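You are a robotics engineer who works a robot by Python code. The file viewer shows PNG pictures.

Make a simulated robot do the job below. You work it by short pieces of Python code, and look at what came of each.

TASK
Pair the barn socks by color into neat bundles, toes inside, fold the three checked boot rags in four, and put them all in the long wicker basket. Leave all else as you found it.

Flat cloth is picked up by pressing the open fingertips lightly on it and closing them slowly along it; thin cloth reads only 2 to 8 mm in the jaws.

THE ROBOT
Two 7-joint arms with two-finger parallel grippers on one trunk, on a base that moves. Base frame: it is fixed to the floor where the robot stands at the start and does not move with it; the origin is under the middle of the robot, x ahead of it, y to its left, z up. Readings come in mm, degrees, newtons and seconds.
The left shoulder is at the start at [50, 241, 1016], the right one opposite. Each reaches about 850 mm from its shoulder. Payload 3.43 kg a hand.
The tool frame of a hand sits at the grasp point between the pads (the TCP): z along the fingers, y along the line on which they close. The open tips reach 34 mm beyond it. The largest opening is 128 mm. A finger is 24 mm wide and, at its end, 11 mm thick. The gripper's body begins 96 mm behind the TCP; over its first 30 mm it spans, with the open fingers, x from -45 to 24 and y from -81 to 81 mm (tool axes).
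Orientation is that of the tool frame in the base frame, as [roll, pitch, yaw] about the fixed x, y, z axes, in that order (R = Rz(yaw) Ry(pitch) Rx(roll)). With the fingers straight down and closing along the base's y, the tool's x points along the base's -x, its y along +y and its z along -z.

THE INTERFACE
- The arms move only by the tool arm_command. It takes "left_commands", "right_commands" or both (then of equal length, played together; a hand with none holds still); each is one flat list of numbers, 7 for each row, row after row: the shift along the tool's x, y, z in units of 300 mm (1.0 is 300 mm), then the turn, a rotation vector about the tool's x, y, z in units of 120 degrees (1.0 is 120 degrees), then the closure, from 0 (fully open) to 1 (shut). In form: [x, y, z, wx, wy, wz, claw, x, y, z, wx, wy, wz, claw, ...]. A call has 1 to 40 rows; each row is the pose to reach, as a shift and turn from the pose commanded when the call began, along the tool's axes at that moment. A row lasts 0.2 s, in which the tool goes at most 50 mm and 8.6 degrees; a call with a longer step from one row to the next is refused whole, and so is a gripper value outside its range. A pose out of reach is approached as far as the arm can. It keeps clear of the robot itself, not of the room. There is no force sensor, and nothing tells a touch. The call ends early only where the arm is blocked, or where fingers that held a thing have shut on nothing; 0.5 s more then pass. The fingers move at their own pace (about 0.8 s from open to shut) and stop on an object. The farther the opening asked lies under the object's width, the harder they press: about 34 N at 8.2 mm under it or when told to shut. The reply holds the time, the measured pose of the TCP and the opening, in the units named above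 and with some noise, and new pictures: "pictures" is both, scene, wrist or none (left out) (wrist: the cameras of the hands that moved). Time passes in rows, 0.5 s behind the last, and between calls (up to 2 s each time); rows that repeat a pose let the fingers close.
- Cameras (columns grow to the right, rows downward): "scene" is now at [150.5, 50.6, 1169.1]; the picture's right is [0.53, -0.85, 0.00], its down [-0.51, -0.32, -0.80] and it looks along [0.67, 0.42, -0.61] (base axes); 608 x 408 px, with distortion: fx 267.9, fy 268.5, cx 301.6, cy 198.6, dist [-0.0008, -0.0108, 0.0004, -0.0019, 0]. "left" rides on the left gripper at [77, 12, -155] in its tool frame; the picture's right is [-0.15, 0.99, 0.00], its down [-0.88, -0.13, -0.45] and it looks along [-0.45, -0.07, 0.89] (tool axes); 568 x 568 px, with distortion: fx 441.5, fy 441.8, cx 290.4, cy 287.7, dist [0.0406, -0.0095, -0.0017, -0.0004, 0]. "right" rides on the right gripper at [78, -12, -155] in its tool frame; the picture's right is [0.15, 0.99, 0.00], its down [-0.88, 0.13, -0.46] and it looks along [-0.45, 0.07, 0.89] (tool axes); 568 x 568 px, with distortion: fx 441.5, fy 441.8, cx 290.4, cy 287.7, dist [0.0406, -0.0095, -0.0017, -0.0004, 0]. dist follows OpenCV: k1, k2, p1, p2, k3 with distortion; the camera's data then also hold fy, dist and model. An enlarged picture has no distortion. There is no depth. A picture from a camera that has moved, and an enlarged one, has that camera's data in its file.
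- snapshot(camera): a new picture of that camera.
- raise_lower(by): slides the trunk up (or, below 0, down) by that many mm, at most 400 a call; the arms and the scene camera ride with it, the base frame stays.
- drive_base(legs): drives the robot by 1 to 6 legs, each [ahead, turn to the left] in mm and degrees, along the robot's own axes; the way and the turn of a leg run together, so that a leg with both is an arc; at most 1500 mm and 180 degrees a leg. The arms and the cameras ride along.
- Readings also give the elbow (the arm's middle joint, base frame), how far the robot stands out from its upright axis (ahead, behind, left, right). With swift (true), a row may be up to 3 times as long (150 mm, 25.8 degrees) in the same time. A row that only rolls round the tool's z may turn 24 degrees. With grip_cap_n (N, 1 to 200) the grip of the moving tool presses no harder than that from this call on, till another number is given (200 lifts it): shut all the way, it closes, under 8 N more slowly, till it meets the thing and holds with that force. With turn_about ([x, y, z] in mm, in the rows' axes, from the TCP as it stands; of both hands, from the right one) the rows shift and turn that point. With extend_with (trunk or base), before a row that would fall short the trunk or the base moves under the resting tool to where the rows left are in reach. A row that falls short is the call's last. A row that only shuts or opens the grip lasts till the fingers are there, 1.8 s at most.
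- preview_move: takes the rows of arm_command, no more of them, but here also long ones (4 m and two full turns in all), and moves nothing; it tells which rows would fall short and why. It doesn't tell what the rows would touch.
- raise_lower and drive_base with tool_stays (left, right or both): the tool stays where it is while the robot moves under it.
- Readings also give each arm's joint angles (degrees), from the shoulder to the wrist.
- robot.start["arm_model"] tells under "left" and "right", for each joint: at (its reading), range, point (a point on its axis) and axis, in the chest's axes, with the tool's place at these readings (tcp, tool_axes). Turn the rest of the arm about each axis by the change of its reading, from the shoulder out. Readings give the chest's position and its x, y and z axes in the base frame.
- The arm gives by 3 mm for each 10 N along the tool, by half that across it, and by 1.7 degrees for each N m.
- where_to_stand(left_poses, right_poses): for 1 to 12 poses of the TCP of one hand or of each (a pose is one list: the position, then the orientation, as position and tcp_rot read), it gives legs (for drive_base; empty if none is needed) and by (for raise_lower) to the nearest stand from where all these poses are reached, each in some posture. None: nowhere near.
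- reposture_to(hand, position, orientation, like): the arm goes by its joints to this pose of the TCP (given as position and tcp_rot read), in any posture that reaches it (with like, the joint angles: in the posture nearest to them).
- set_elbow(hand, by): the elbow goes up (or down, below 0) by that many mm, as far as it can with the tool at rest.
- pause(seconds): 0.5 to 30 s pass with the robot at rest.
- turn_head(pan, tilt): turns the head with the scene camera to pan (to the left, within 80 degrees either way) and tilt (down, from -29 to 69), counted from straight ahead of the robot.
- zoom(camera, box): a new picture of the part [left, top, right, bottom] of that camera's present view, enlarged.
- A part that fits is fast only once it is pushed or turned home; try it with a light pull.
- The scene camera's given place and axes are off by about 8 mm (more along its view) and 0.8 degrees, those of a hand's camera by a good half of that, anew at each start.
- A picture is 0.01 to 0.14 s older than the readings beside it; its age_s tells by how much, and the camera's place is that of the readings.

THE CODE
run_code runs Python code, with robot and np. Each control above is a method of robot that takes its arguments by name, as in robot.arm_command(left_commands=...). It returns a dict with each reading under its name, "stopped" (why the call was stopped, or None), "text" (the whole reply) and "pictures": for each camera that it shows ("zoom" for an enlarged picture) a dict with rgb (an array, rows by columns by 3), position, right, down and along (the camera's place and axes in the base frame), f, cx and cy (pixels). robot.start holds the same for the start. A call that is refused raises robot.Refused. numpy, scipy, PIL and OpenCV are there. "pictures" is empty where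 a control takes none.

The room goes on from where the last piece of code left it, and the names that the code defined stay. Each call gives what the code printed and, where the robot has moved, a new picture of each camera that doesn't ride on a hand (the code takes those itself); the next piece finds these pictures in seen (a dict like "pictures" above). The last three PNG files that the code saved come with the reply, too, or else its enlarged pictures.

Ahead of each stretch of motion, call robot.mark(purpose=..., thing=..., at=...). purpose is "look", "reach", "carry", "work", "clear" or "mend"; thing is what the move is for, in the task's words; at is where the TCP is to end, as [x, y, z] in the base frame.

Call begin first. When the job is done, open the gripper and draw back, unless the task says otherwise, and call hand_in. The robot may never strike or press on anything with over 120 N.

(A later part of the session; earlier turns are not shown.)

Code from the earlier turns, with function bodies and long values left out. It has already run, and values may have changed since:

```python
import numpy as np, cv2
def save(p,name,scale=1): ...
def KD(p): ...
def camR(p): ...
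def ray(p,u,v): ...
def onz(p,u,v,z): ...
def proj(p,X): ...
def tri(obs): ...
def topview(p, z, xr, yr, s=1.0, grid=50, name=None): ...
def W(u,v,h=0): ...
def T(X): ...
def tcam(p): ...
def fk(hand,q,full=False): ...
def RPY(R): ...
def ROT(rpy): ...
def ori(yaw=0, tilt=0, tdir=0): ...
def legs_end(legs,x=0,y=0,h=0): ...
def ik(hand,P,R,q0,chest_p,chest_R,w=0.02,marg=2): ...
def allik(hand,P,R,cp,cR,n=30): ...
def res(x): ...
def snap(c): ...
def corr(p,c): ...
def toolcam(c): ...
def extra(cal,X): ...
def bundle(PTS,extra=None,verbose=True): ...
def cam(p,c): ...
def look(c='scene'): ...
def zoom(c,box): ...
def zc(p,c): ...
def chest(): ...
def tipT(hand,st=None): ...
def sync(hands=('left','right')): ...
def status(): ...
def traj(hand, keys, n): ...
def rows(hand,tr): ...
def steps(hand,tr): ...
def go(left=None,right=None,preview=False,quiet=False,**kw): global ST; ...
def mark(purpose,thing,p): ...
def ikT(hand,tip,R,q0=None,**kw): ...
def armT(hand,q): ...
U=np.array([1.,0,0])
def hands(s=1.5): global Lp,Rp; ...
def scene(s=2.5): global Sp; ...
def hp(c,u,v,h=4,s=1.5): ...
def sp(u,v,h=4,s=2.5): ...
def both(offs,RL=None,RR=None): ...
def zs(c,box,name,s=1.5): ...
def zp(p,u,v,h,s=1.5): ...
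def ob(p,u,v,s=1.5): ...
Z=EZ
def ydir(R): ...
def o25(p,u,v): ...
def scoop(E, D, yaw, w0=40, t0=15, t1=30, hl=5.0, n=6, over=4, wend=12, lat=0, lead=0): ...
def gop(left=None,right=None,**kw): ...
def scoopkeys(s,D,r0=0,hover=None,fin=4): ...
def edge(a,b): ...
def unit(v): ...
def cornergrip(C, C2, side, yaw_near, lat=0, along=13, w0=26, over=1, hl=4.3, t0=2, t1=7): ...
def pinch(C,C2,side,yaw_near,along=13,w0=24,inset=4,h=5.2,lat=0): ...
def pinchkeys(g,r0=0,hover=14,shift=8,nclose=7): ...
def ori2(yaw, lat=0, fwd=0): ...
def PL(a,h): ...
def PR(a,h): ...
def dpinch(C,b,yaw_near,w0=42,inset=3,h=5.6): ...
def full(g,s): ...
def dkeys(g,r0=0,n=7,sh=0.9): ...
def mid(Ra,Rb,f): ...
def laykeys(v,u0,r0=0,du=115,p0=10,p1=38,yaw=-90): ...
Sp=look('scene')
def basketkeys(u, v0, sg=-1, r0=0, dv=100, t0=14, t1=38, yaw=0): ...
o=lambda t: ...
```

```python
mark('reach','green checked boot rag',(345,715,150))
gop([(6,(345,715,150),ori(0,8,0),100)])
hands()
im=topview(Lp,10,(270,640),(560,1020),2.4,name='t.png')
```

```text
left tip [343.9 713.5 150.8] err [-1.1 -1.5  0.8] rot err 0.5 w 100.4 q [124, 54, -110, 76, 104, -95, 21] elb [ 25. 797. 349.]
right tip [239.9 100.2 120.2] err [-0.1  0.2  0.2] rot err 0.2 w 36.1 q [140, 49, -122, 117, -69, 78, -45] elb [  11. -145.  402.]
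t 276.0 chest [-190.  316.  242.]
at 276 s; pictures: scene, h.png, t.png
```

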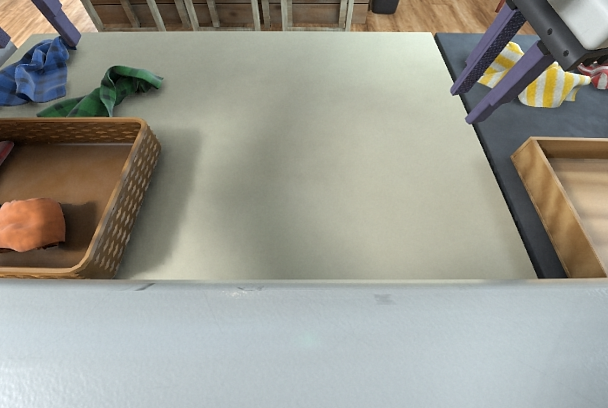

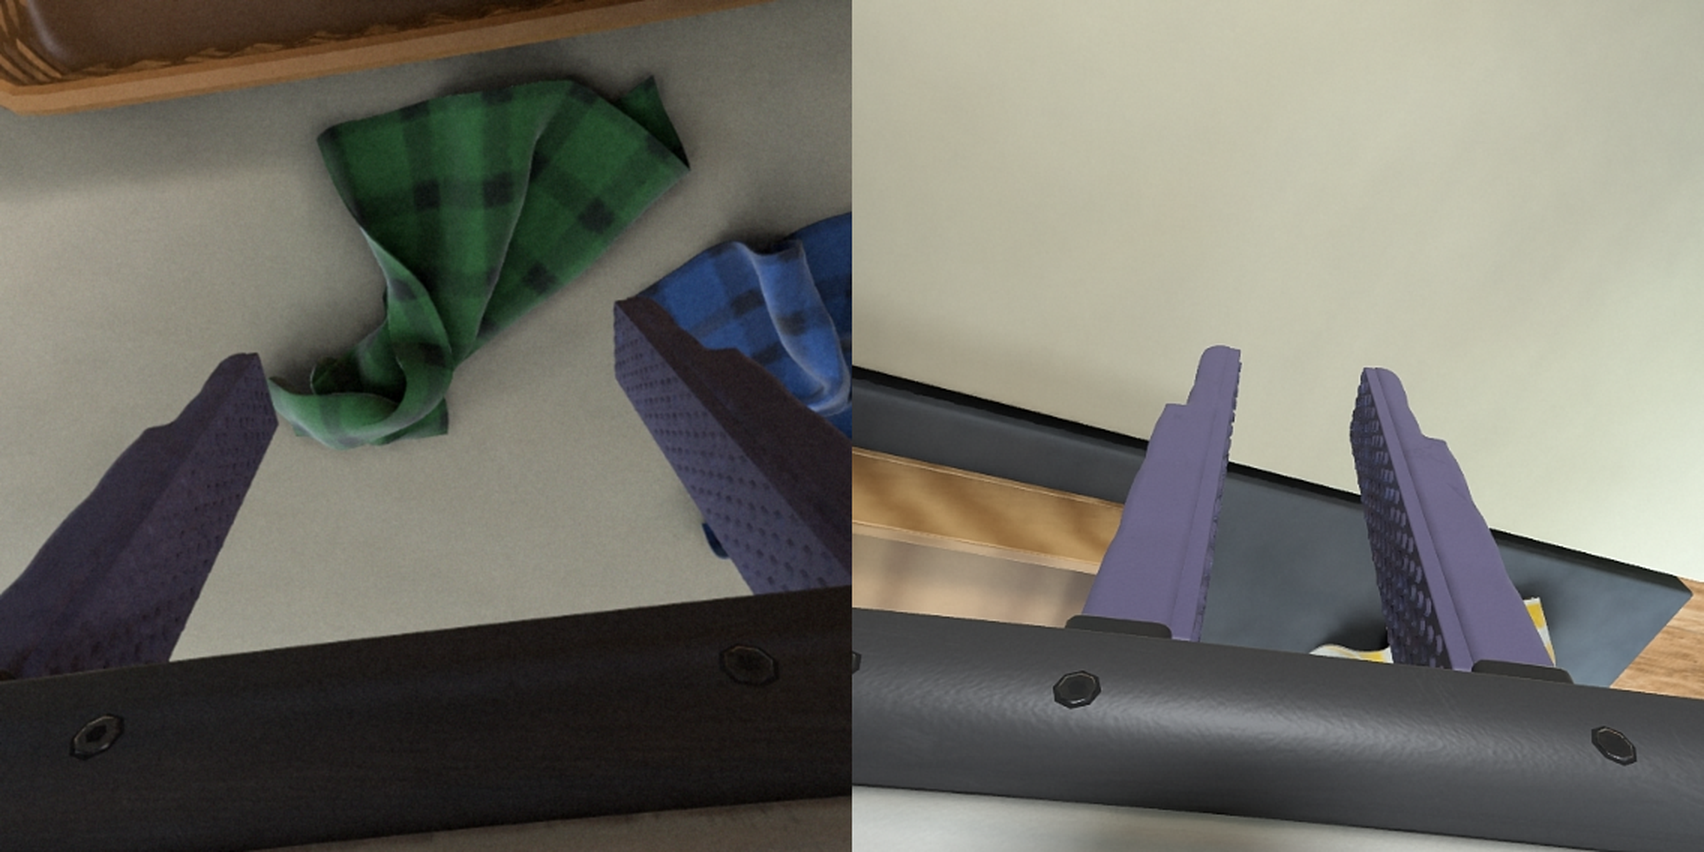

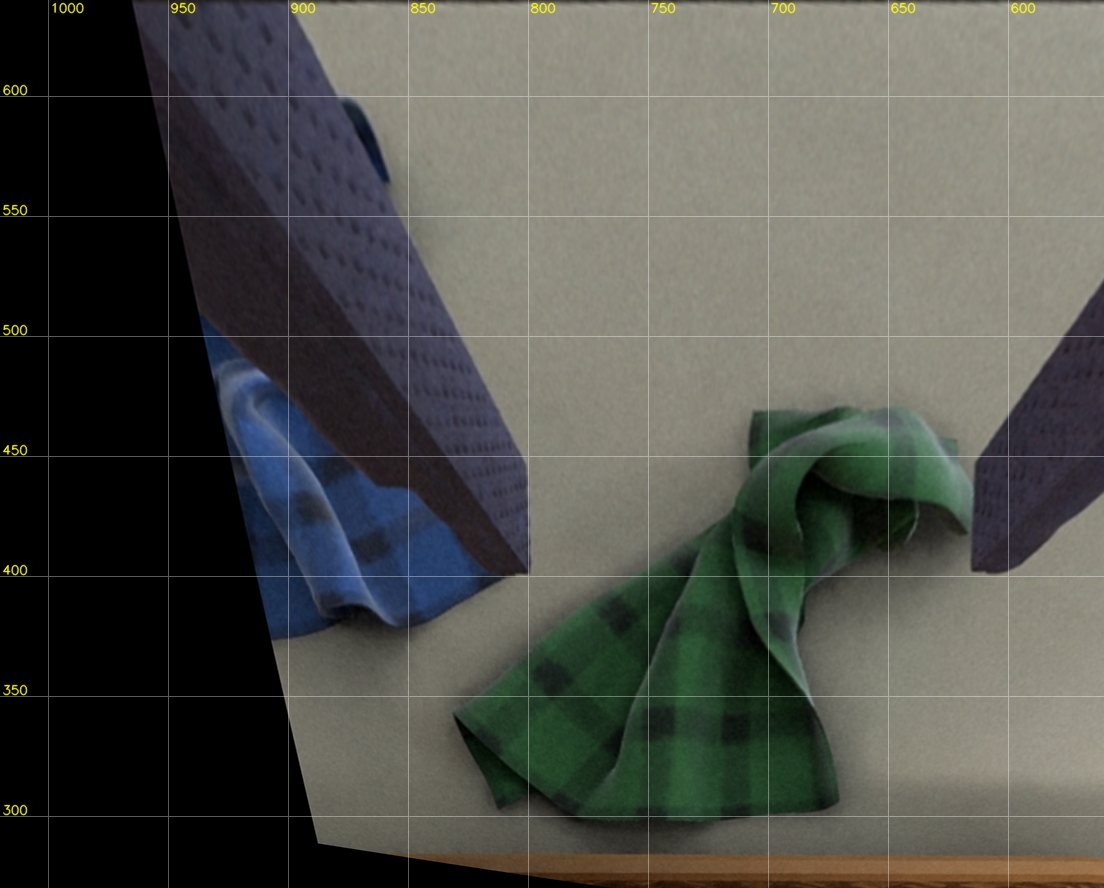

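```python
z2=zs('left',[160,40,420,300],'z2.png',2)
print(hp('left',317,139,8),hp('left',328,127,8),hp('left',400,108,8),hp('left',340,195,12))
```

```text
[307.  670.5   8. ] [303.1 676.2   8. ] [300.1 707.9   8. ] [330.2 675.6  12. ]
at 276 s; pictures: z2.png
```

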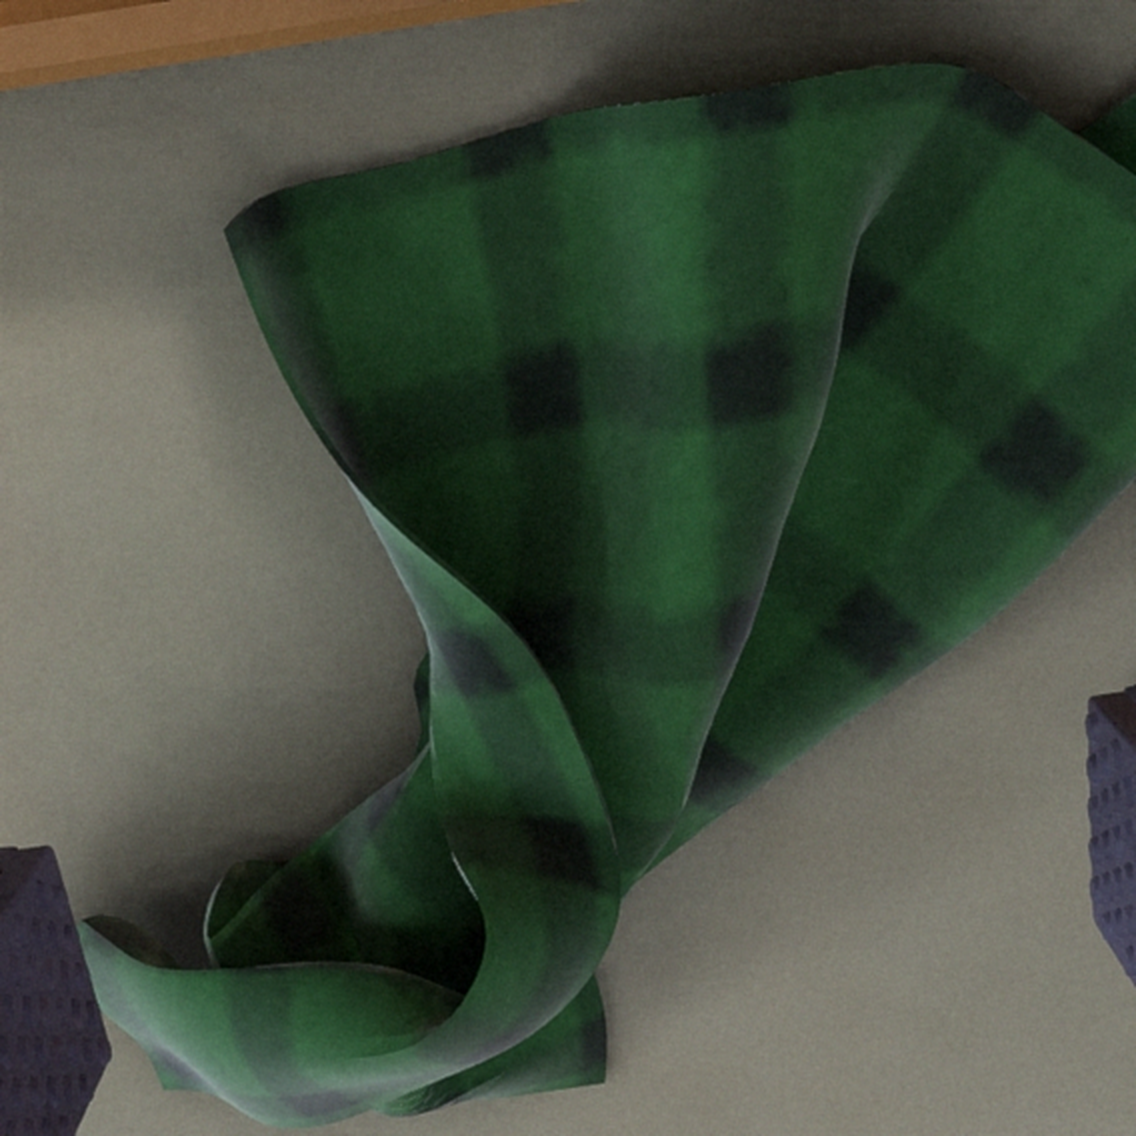

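```python
Rg=ori(-8)
mark('reach','green checked boot rag',(319,679,8))
gop([(4,(319,678,60),Rg,44),(7,(319,677,14),None,36),(8,(319,677,7.6),None,36),(9,None,None,36)],quiet=True)
hands()
```

```text
at 278 s; pictures: scene, h.png
```

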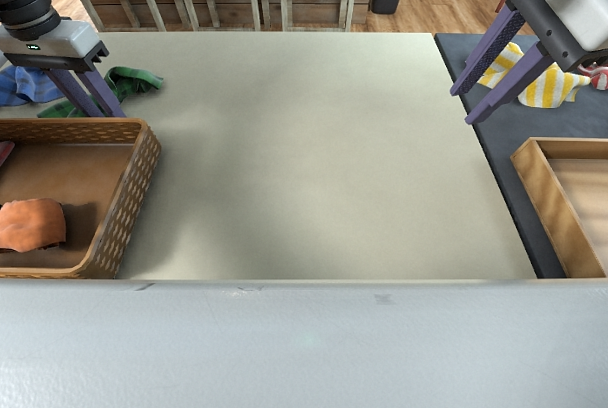

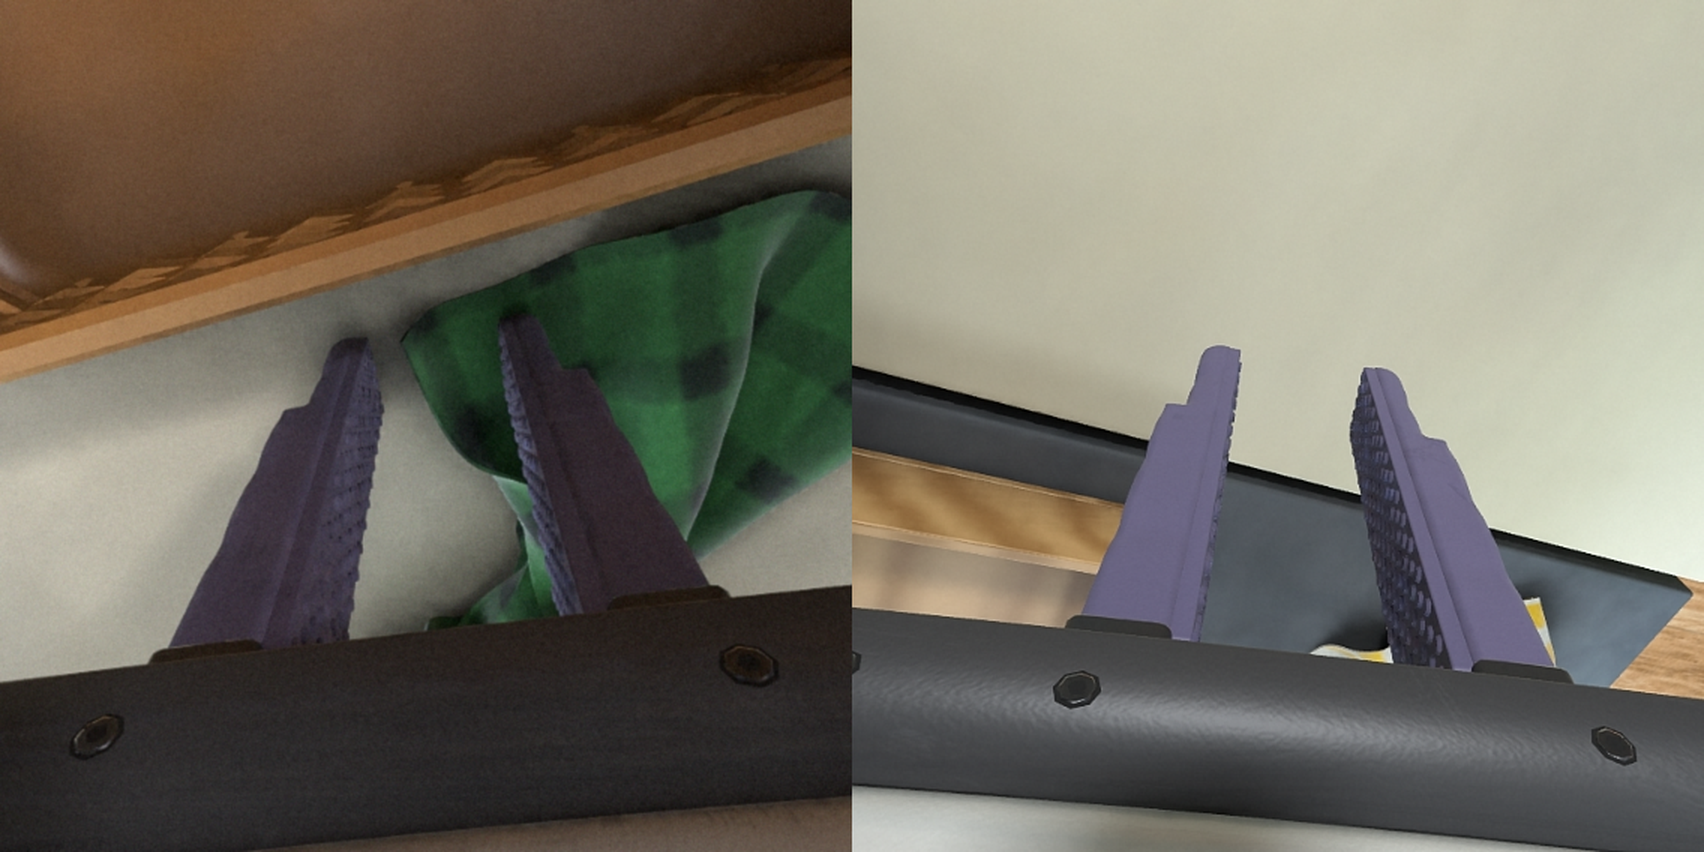

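```python
d=np.array([np.sin(np.radians(8)),np.cos(np.radians(8)),0]); p=np.array([319,677,6.6])
gop([(1,p,None,35),(5,p+d*10,None,13),(6,p+d*14,None,0),(7,None,None,0),(10,p+d*10+Z*45+U*8,None,0)])
hands()
```

```text
left tip [326.8 686.2  52.9] err [-1.6 -0.7  1.3] rot err 0.4 w 1.8 q [115, 52, -113, 80, 105, -89, 17] elb [ 46. 793. 321.]
right tip [239.9 100.2 120.2] err [-0.1  0.2  0.2] rot err 0.2 w 36.1 q [140, 49, -122, 117, -69, 78, -45] elb [  11. -145.  403.]
t 280.3 chest [-190.  316.  243.]
at 280 s; pictures: scene, h.png
```

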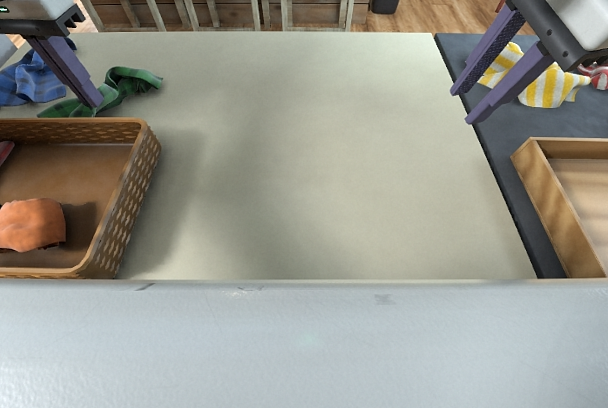

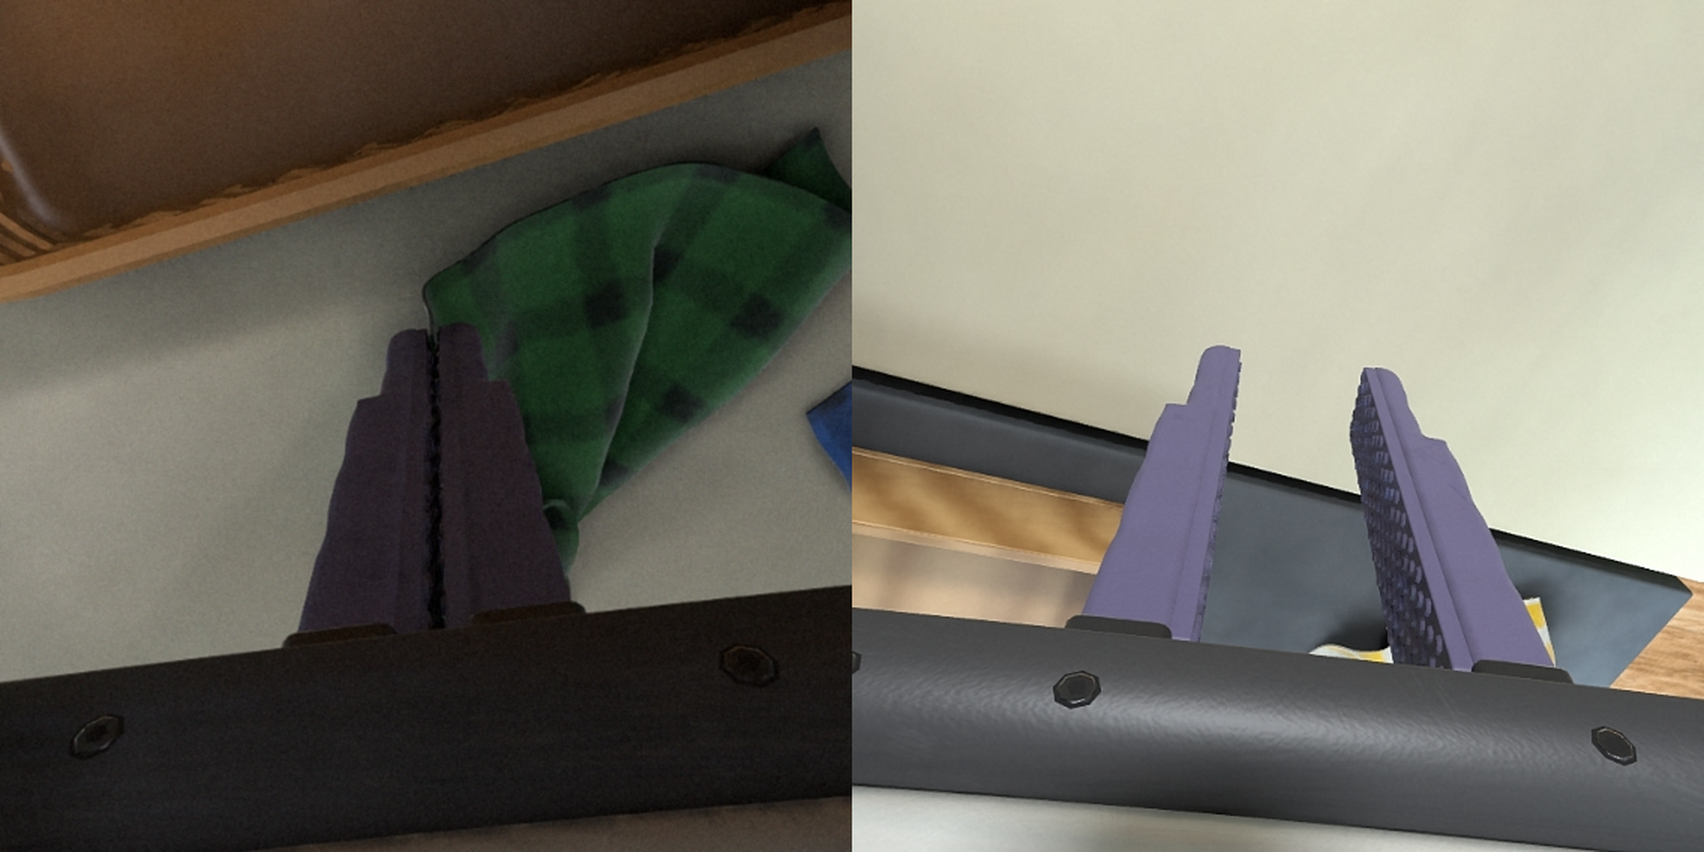

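```python
mark('carry','green checked boot rag',(300,430,365))
k=[(4,(365,680,180),ori2(-28,0,10),0),(8,(370,610,300),ori2(-52,0,22),0),(12,(335,500,355),ori2(-76,0,30),0),(16,(300,430,365),ori2(-90,0,35),0),(18,None,None,0)]
gop(k)
hands(); scene()
```

```text
left tip [299.1 428.3 365.2] err [-0.9 -1.7  0.2] rot err 0.2 w 1.8 q [142, 27, -92, 88, 105, -96, -28] elb [ 36. 681. 466.]
right tip [239.9 100.1 120. ] err [-0.1  0.1  0. ] rot err 0.2 w 36.1 q [140, 49, -122, 117, -69, 78, -45] elb [  11. -145.  402.]
t 284.0 chest [-190.  317.  242.]
at 285 s; pictures: scene, h.png, s.png
```

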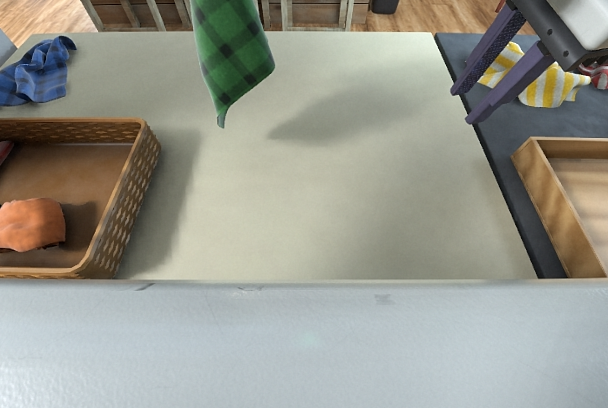

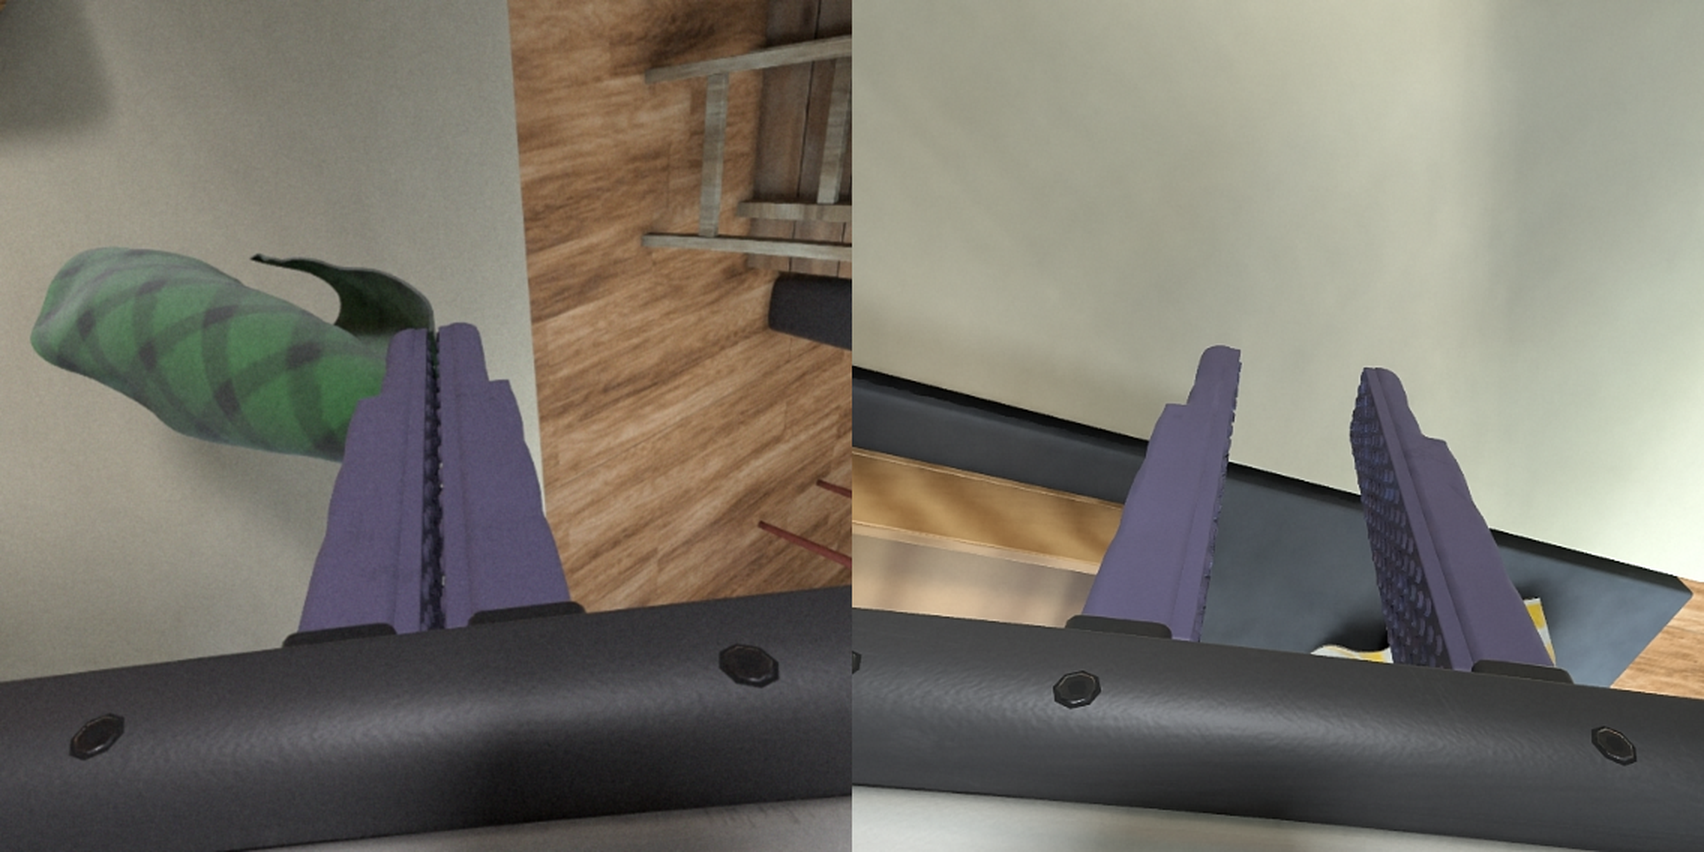

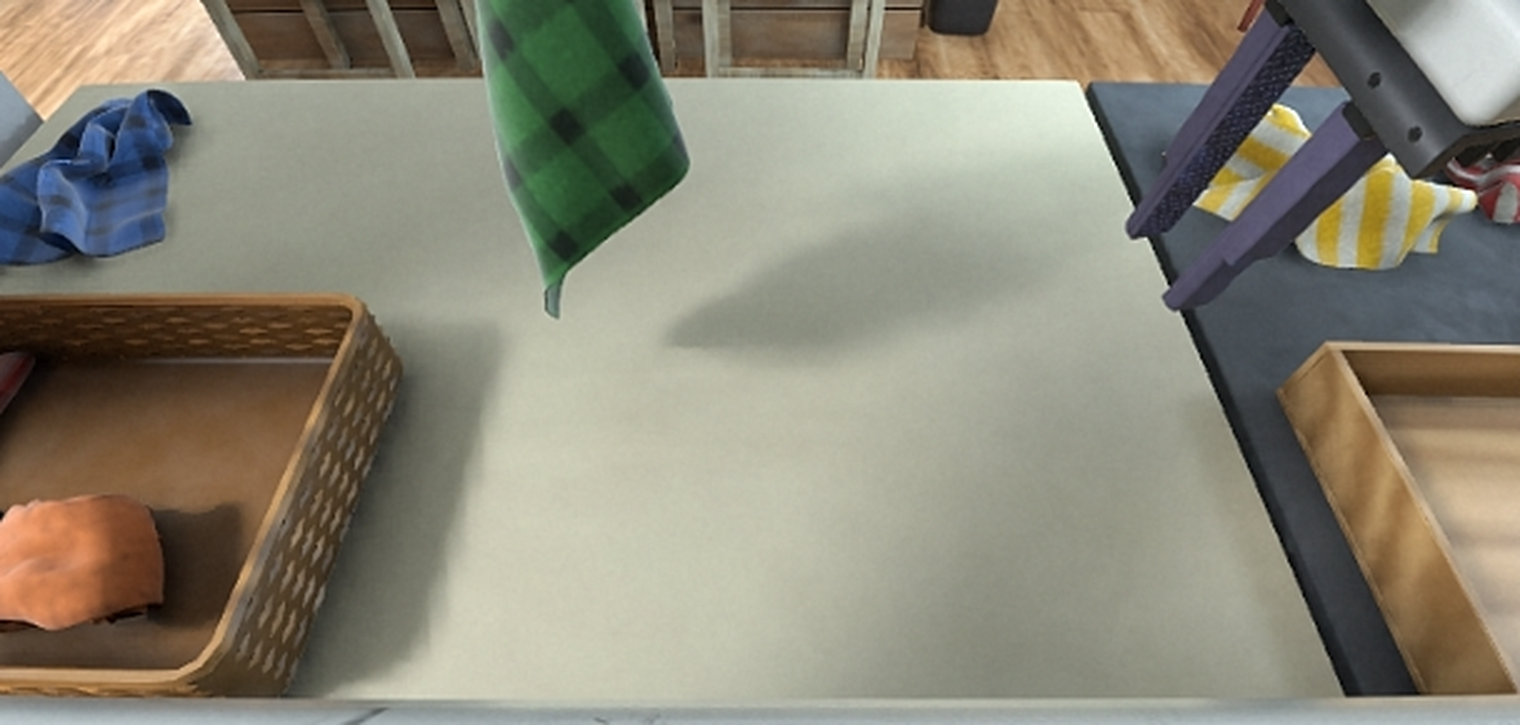

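```python
mark('reach','green checked boot rag',(335,290,150))
Rg=ori(-90,62,90)
print(ikT('right',np.array([335,290,150.]),Rg),ikT('right',np.array([340,400,125.]),Rg))
r=go(None,[(9,(335,290,150),Rg,60)],preview=True)
```

```text
(array([ 99.2 ,  45.01, -97.54,  85.54, -28.11,  54.76, -68.68]), np.float64(0.010346279422861539)) (array([ 93.51,  30.48, -93.64,  82.23, -36.49,  44.98, -60.53]), np.float64(0.01057382001233407))
{'right': (29.2, 7.3)}
every row is in reach
at 285 s; pictures: scene
```

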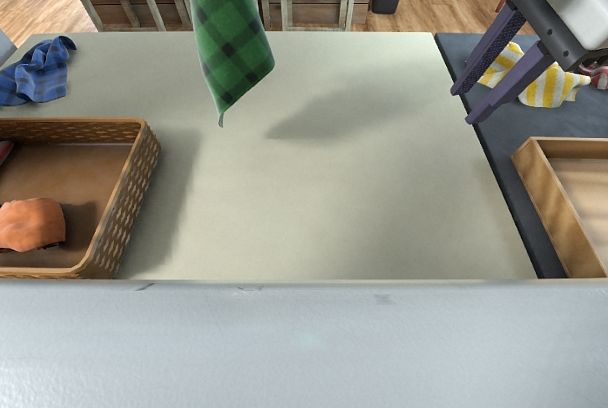

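```python
def onsphere(pic,px,py,c,r,s=1.5):
    o,d=ray(*ob(pic,px,py,s)); b=d@(o-c); q=b*b-((o-c)@(o-c)-r*r); return (o+d*(-b+np.sqrt(q))).round(1)
c=tipT('left')
print('Q',onsphere(Lp,252,258,c,232),'R?',onsphere(Lp,35,330,c,325),onsphere(Sp,555,318,c,330,2.5),'right bulge',onsphere(Sp,688,165,c,235,2.5))
z2=zs('left',[10,120,330,330],'z2.png',2)
```

```text
Q [331.7 429.1 135.5] R? [218.6 404.1  51.3] [280.9 457.3  37. ] right bulge [291.5 358.7 140.9]
at 287 s; pictures: z2.png
```

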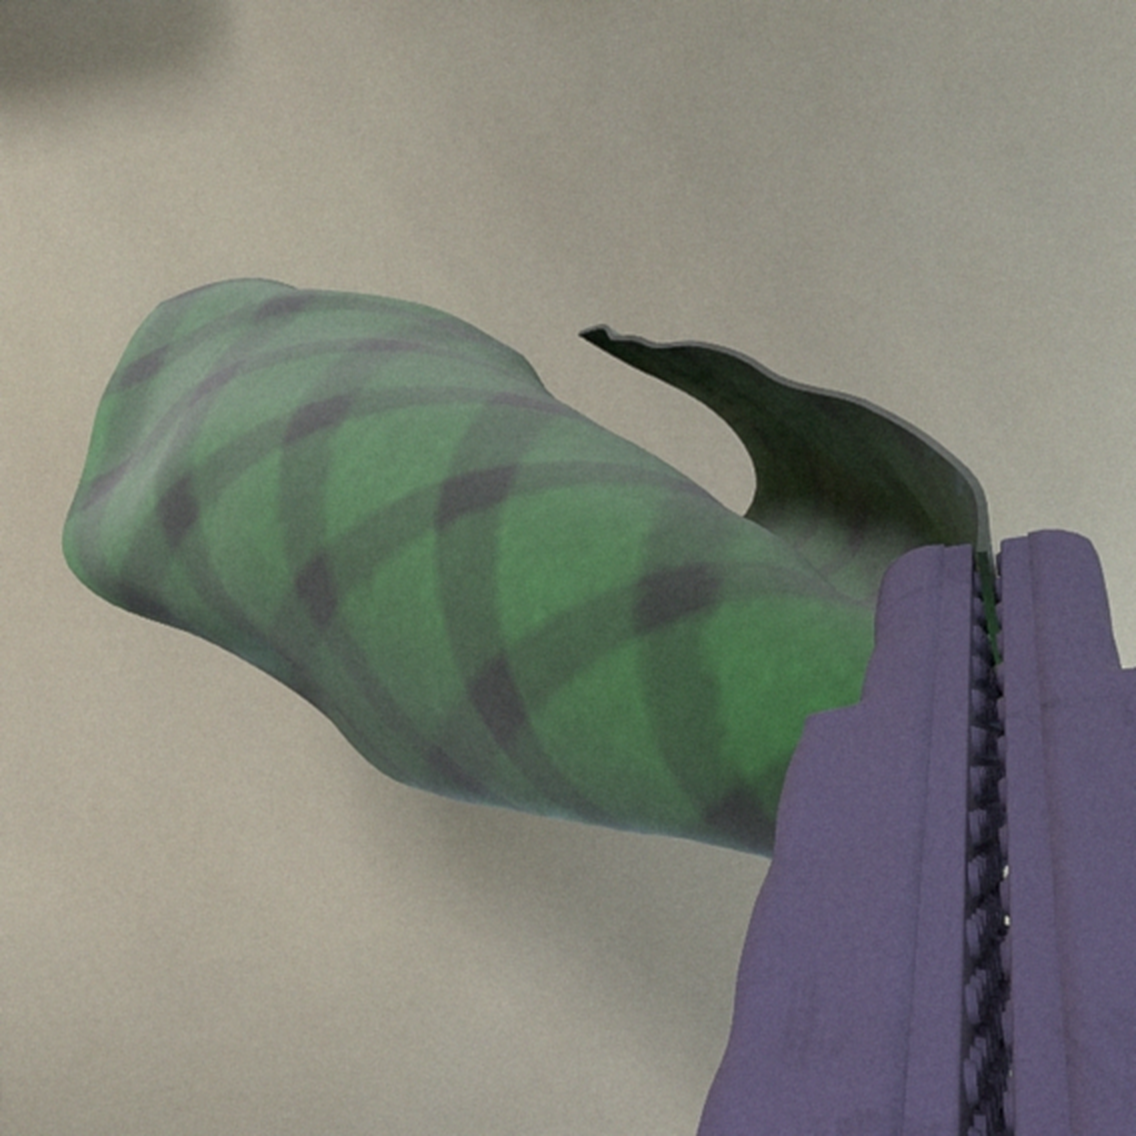

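```python
Rl=ori(28,30,-25); Rg=ori(-148,62,32); a=np.array([np.cos(np.radians(32)),np.sin(np.radians(32)),0])
pre=np.array([340,372,135.])-a*95+Z*20
print(pre,ikT('left',np.array([355,345,365.]),Rl),ikT('right',pre,Rg),ikT('right',np.array([345,375,135.]),Rg))
L=[(8,(330,385,365),ori(-31,32,-12),0),(16,(355,345,365),Rl,0),(18,None,None,0)]
Rr=[(2,None,None,36),(18,pre,Rg,56)]
r=go(L,Rr,preview=True)
```

```text
[259.44 321.66 155.  ] (array([ 139.89,   13.54, -101.49,   63.56,  120.21,  -85.15,   79.31]), np.float64(0.010885311347469413)) (array([  95.52,   37.89,  -84.35,  142.  , -140.3 ,   76.02,   79.8 ]), np.float64(3.7843665423109116)) (array([  89.3 ,   28.18,  -85.4 ,  122.08, -145.84,   67.86,   72.52]), np.float64(0.024499333213387813))
{'left': (8.0, 7.7), 'right': (17.7, 5.6)}
every row is in reach
at 289 s; pictures: scene
```

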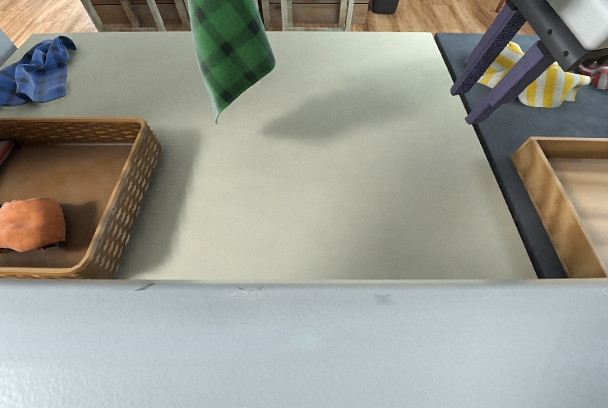

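```python
Rg=ori(-135,60,45)
mark('reach','green checked boot rag',(275,270,155))
gop([(8,(335,390,365),ori(-31,32,-12),0),(16,(370,360,365),Rl,0),(19,None,None,0)],[(5,None,None,36),(18,(275,270,155),Rg,56)])
hands(); scene()
```

```text
left tip [369.8 358.5 364.8] err [-0.2 -1.5 -0.2] rot err 0.4 w 1.8 q [138, 14, -100, 61, 117, -86, 77] elb [ 66. 617. 466.]
right tip [274.8 270.3 154.9] err [-0.2  0.3 -0.1] rot err 0.2 w 56.2 q [126, 58, -117, 138, -125, 34, 61] elb [  15. -176.  339.]
t 292.6 chest [-190.  316.  242.]
at 294 s; pictures: scene, h.png, s.png
```

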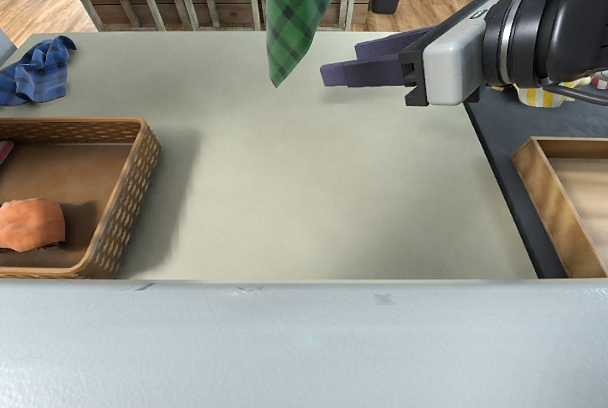

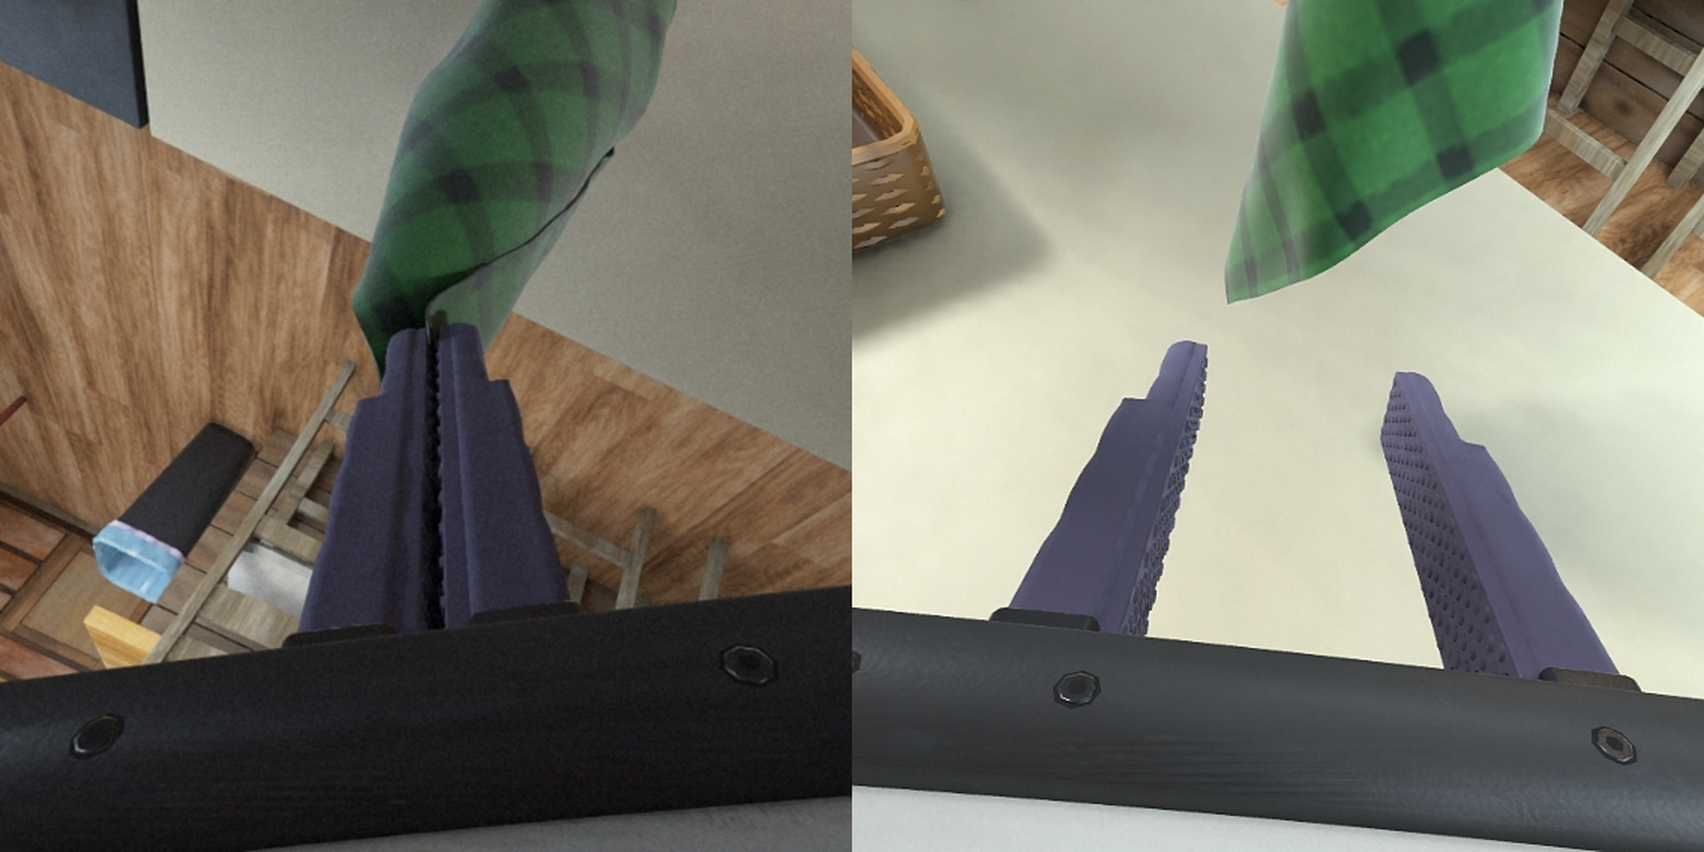

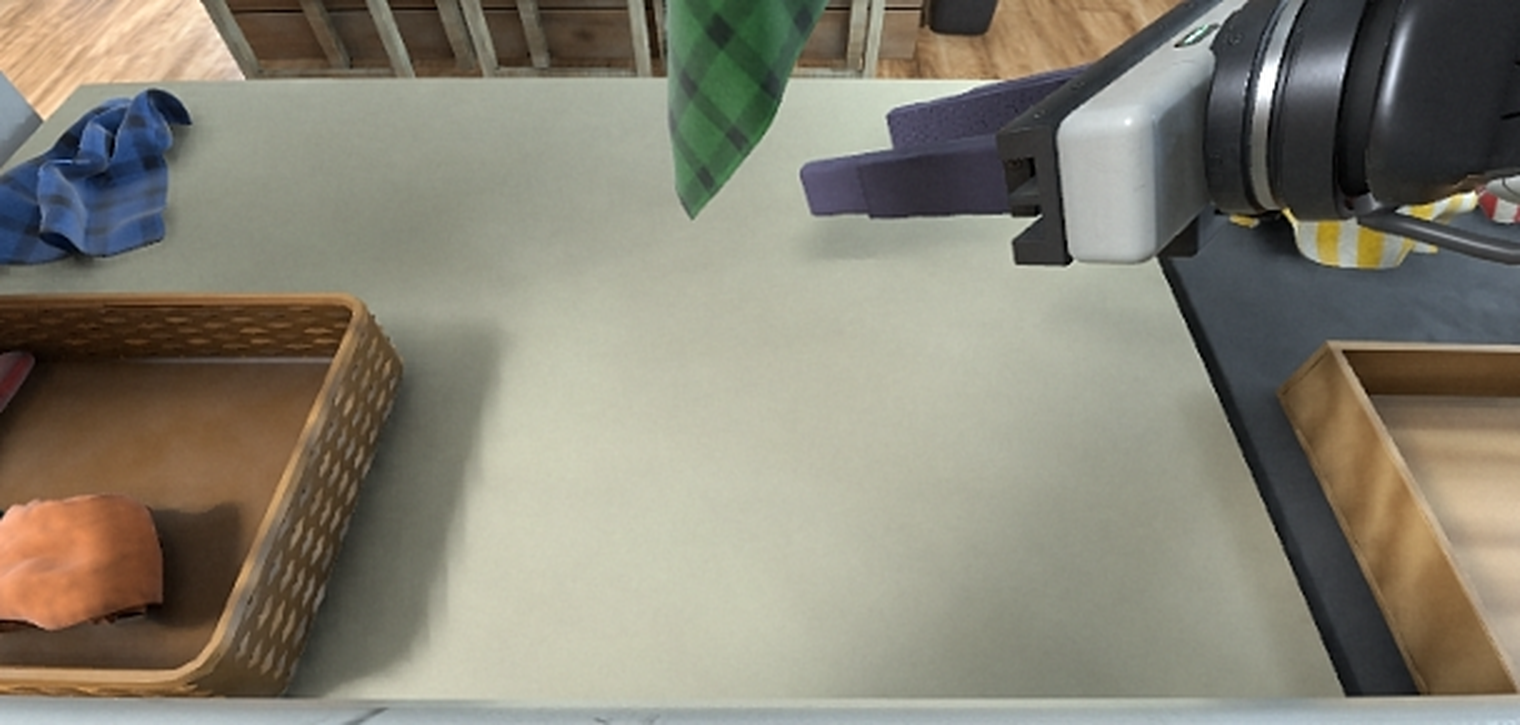

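```python
c=tipT('left')
print('Q',onsphere(Lp,612,152,c,232)); print('R',tri([ob(Sp,693,219,2.5),ob(Rp,1228-852,303)]))
z2=zs('left',[220,0,470,250],'z2.png',1.6); z3=zs('scene',[235,0,365,90],'z3.png',1.6); z4=zs('right',[230,0,480,250],'z4.png',1.4)
```

```text
Q [408.5 384.4 137.6]
R (array([323.8, 362.8,  82.5]), [0.5, 0.5])
at 295 s; pictures: z2.png, z3.png, z4.png
```

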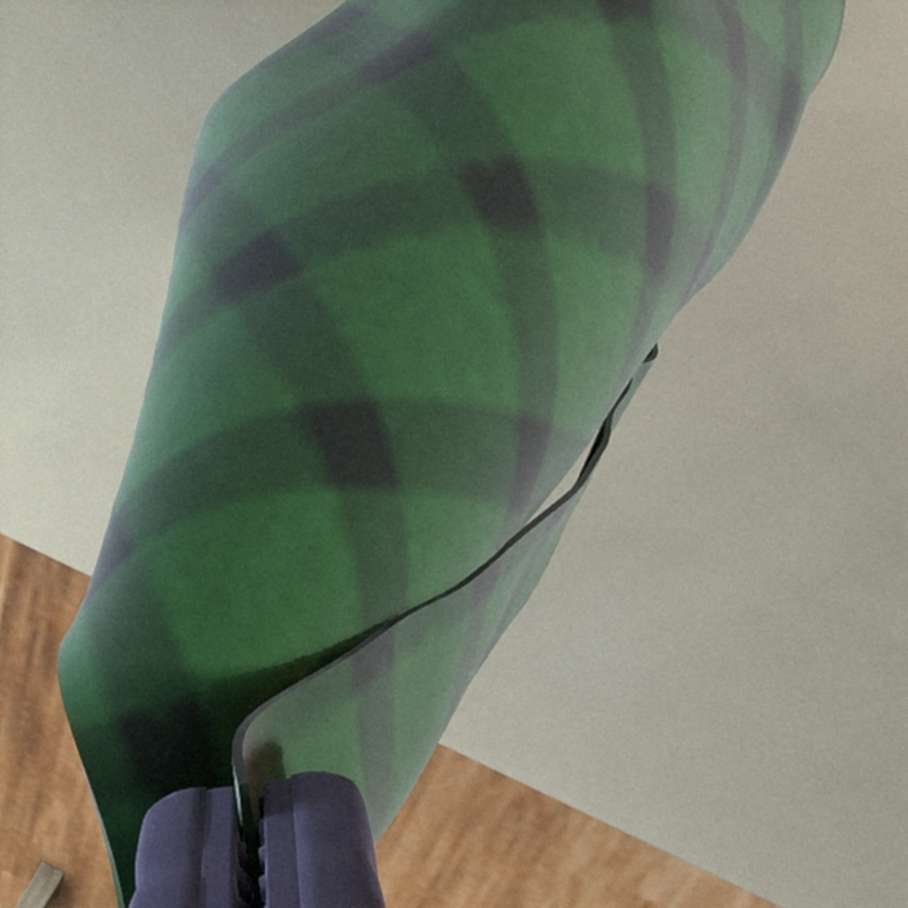

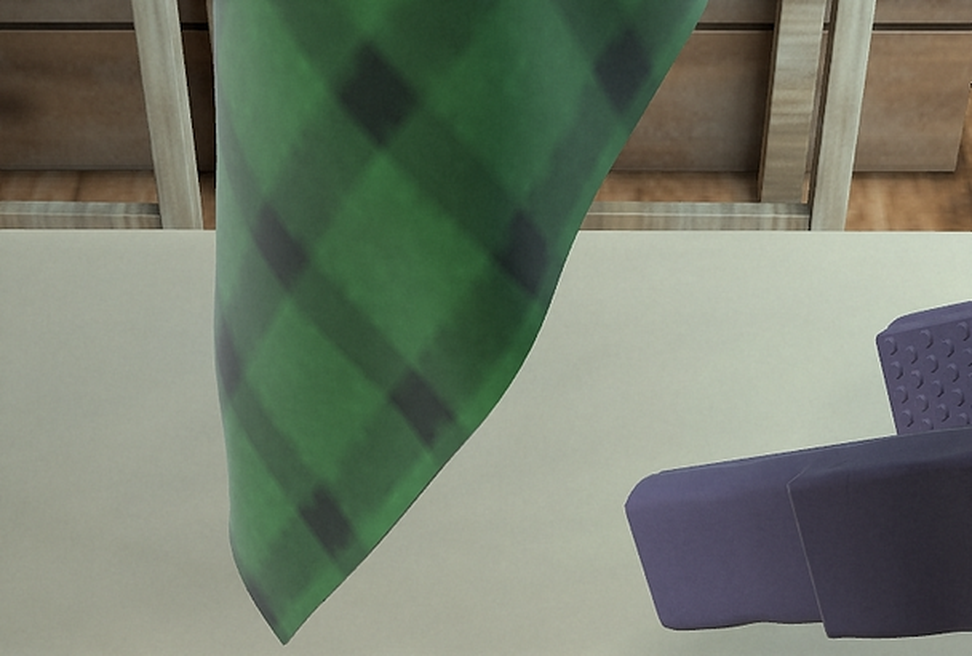

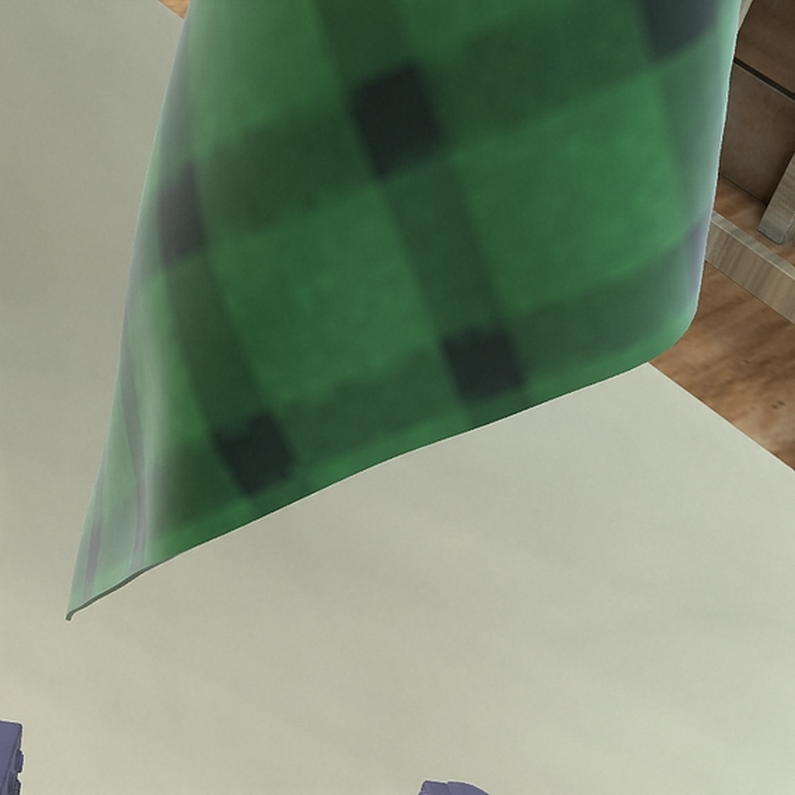

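```python
for tip,yaw,t,td in [((360,470,365),28,28,70),((350,470,360),28,30,90),((340,480,350),28,28,110),((340,450,350),40,28,100),((330,430,340),40,28,110)]:
    print(tip,yaw,t,td,ikT('left',np.array(tip,float),ori(yaw,t,td)))
    go([(10,tip,ori(yaw,t,td),0)],preview=True)
print(robot.start['arm_model']['left'])
```

```text
(360, 470, 365) 28 28 70 (array([ 139.21,  -13.1 , -145.  ,   24.92,  134.21, -113.  ,   43.45]), np.float64(12.569856446873894))
{'left': (12.4, 4.3)}
left hand would fall short: row 9, 10 (row 9: the arm would meet the robot's body; short by 4.0 mm and 3.0 degrees; the last pose is in reach with the trunk moved by 100.0 mm; with extend_with the robot looks for a place from which the rows are in reach)
(350, 470, 360) 28 30 90 (array([ 141.22,  -11.45, -145.  ,   34.49,  135.01, -113.  ,   45.4 ]), np.float64(44.76949595054891))
{'left': (12.3, 5.0)}
left hand would fall short: row 6, 7, 8, 9, 10 (row 6: the arm would meet the robot's body; short by 8.0 mm and 3.0 degrees; the last pose is in reach with the trunk moved by 200.0 mm; with extend_with the robot looks for a place from which the rows are in reach)
(340, 480, 350) 28 28 110 (array([ 141.8 ,   -6.93, -145.  ,   40.72,  139.64, -113.  ,   46.37]), np.float64(68.65769973253461))
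{'left': (14.0, 5.4)}
left hand would fall short: row 5, 6, 7, 8, 9, 10 (row 5: joint 6 at its end (1 is at the shoulder); short by 7.0 mm and 3.0 degrees; the last pose is in reach with the trunk moved by 150.0 mm; with extend_with the robot looks for a place from which the rows are in reach)
(340, 450, 350) 40 28 100 (array([ 141.79,  -11.33, -145.  ,   37.49,  140.27, -113.  ,   60.17]), np.float64(58.130625962159726))
{'left': (10.1, 5.1)}
left hand would fall short: row 6, 7, 8, 9, 10 (row 6: the arm would meet the robot's body; short by 9.0 mm and 5.0 degrees; the last pose is in reach with the trunk moved by 150.0 mm; with extend_with the robot looks for a place from which the rows are in reach)
(330, 430, 340) 40 28 110 (array([ 141.99,  -11.76, -145.  ,   40.15,  144.76, -113.  ,   62.8 ]), np.float64(70.95408371064362))
{'left': (8.5, 5.4)}
left hand would fall short: row 5, 6, 7, 8, 9, 10 (row 5: joint 6 at its end (1 is at the shoulder); short by 4.0 mm and 2.0 degrees; the last pose is in reach with the trunk moved by 200.0 mm; with extend_with the robot looks for a place from which the rows are in reach)
{'at': [-34.01, 131.68, 39.47, 80.21, 123.35, -92.97, 16.71], 'range': [[-66.0, 170.0], [-23.0, 147.0], [-147.0, 147.0], [2.0, 144.0], [-164.0, 164.0], [-115.0, 115.0], [-172.0, 172.0]], 'point': [[50.0, 176.7, 0.0], [50.0, 241.1, 0.0], [84.6, 310.6, 51.3], [183.4, 464.2, 170.1], [279.4, 452.6, 186.5], [474.3, 393.5, 198.0], [474.5, 393.5, 143.0]], 'axis': [[0.0, -1.0, 0.0], [0.829, 0.0, -0.5593], [-0.3719, -0.7468, -0.5513], [0.2045, 0.5134, -0.8334], [-0.9555, 0.2896, -0.0561], [-0.29, -0.957, -0.0011], [-0.0044, 0.0002, 1.0]], 'slides': [False, False, False, False, False, False, False], 'tcp': [475.3, 393.4, -38.0], 'tool_axes': [[-1.0, 0.0026, -0.0044],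 [0.0026, 1.0, -0.0001], [0.0044, -0.0002, -1.0]]}
at 295 s; pictures: scene
```

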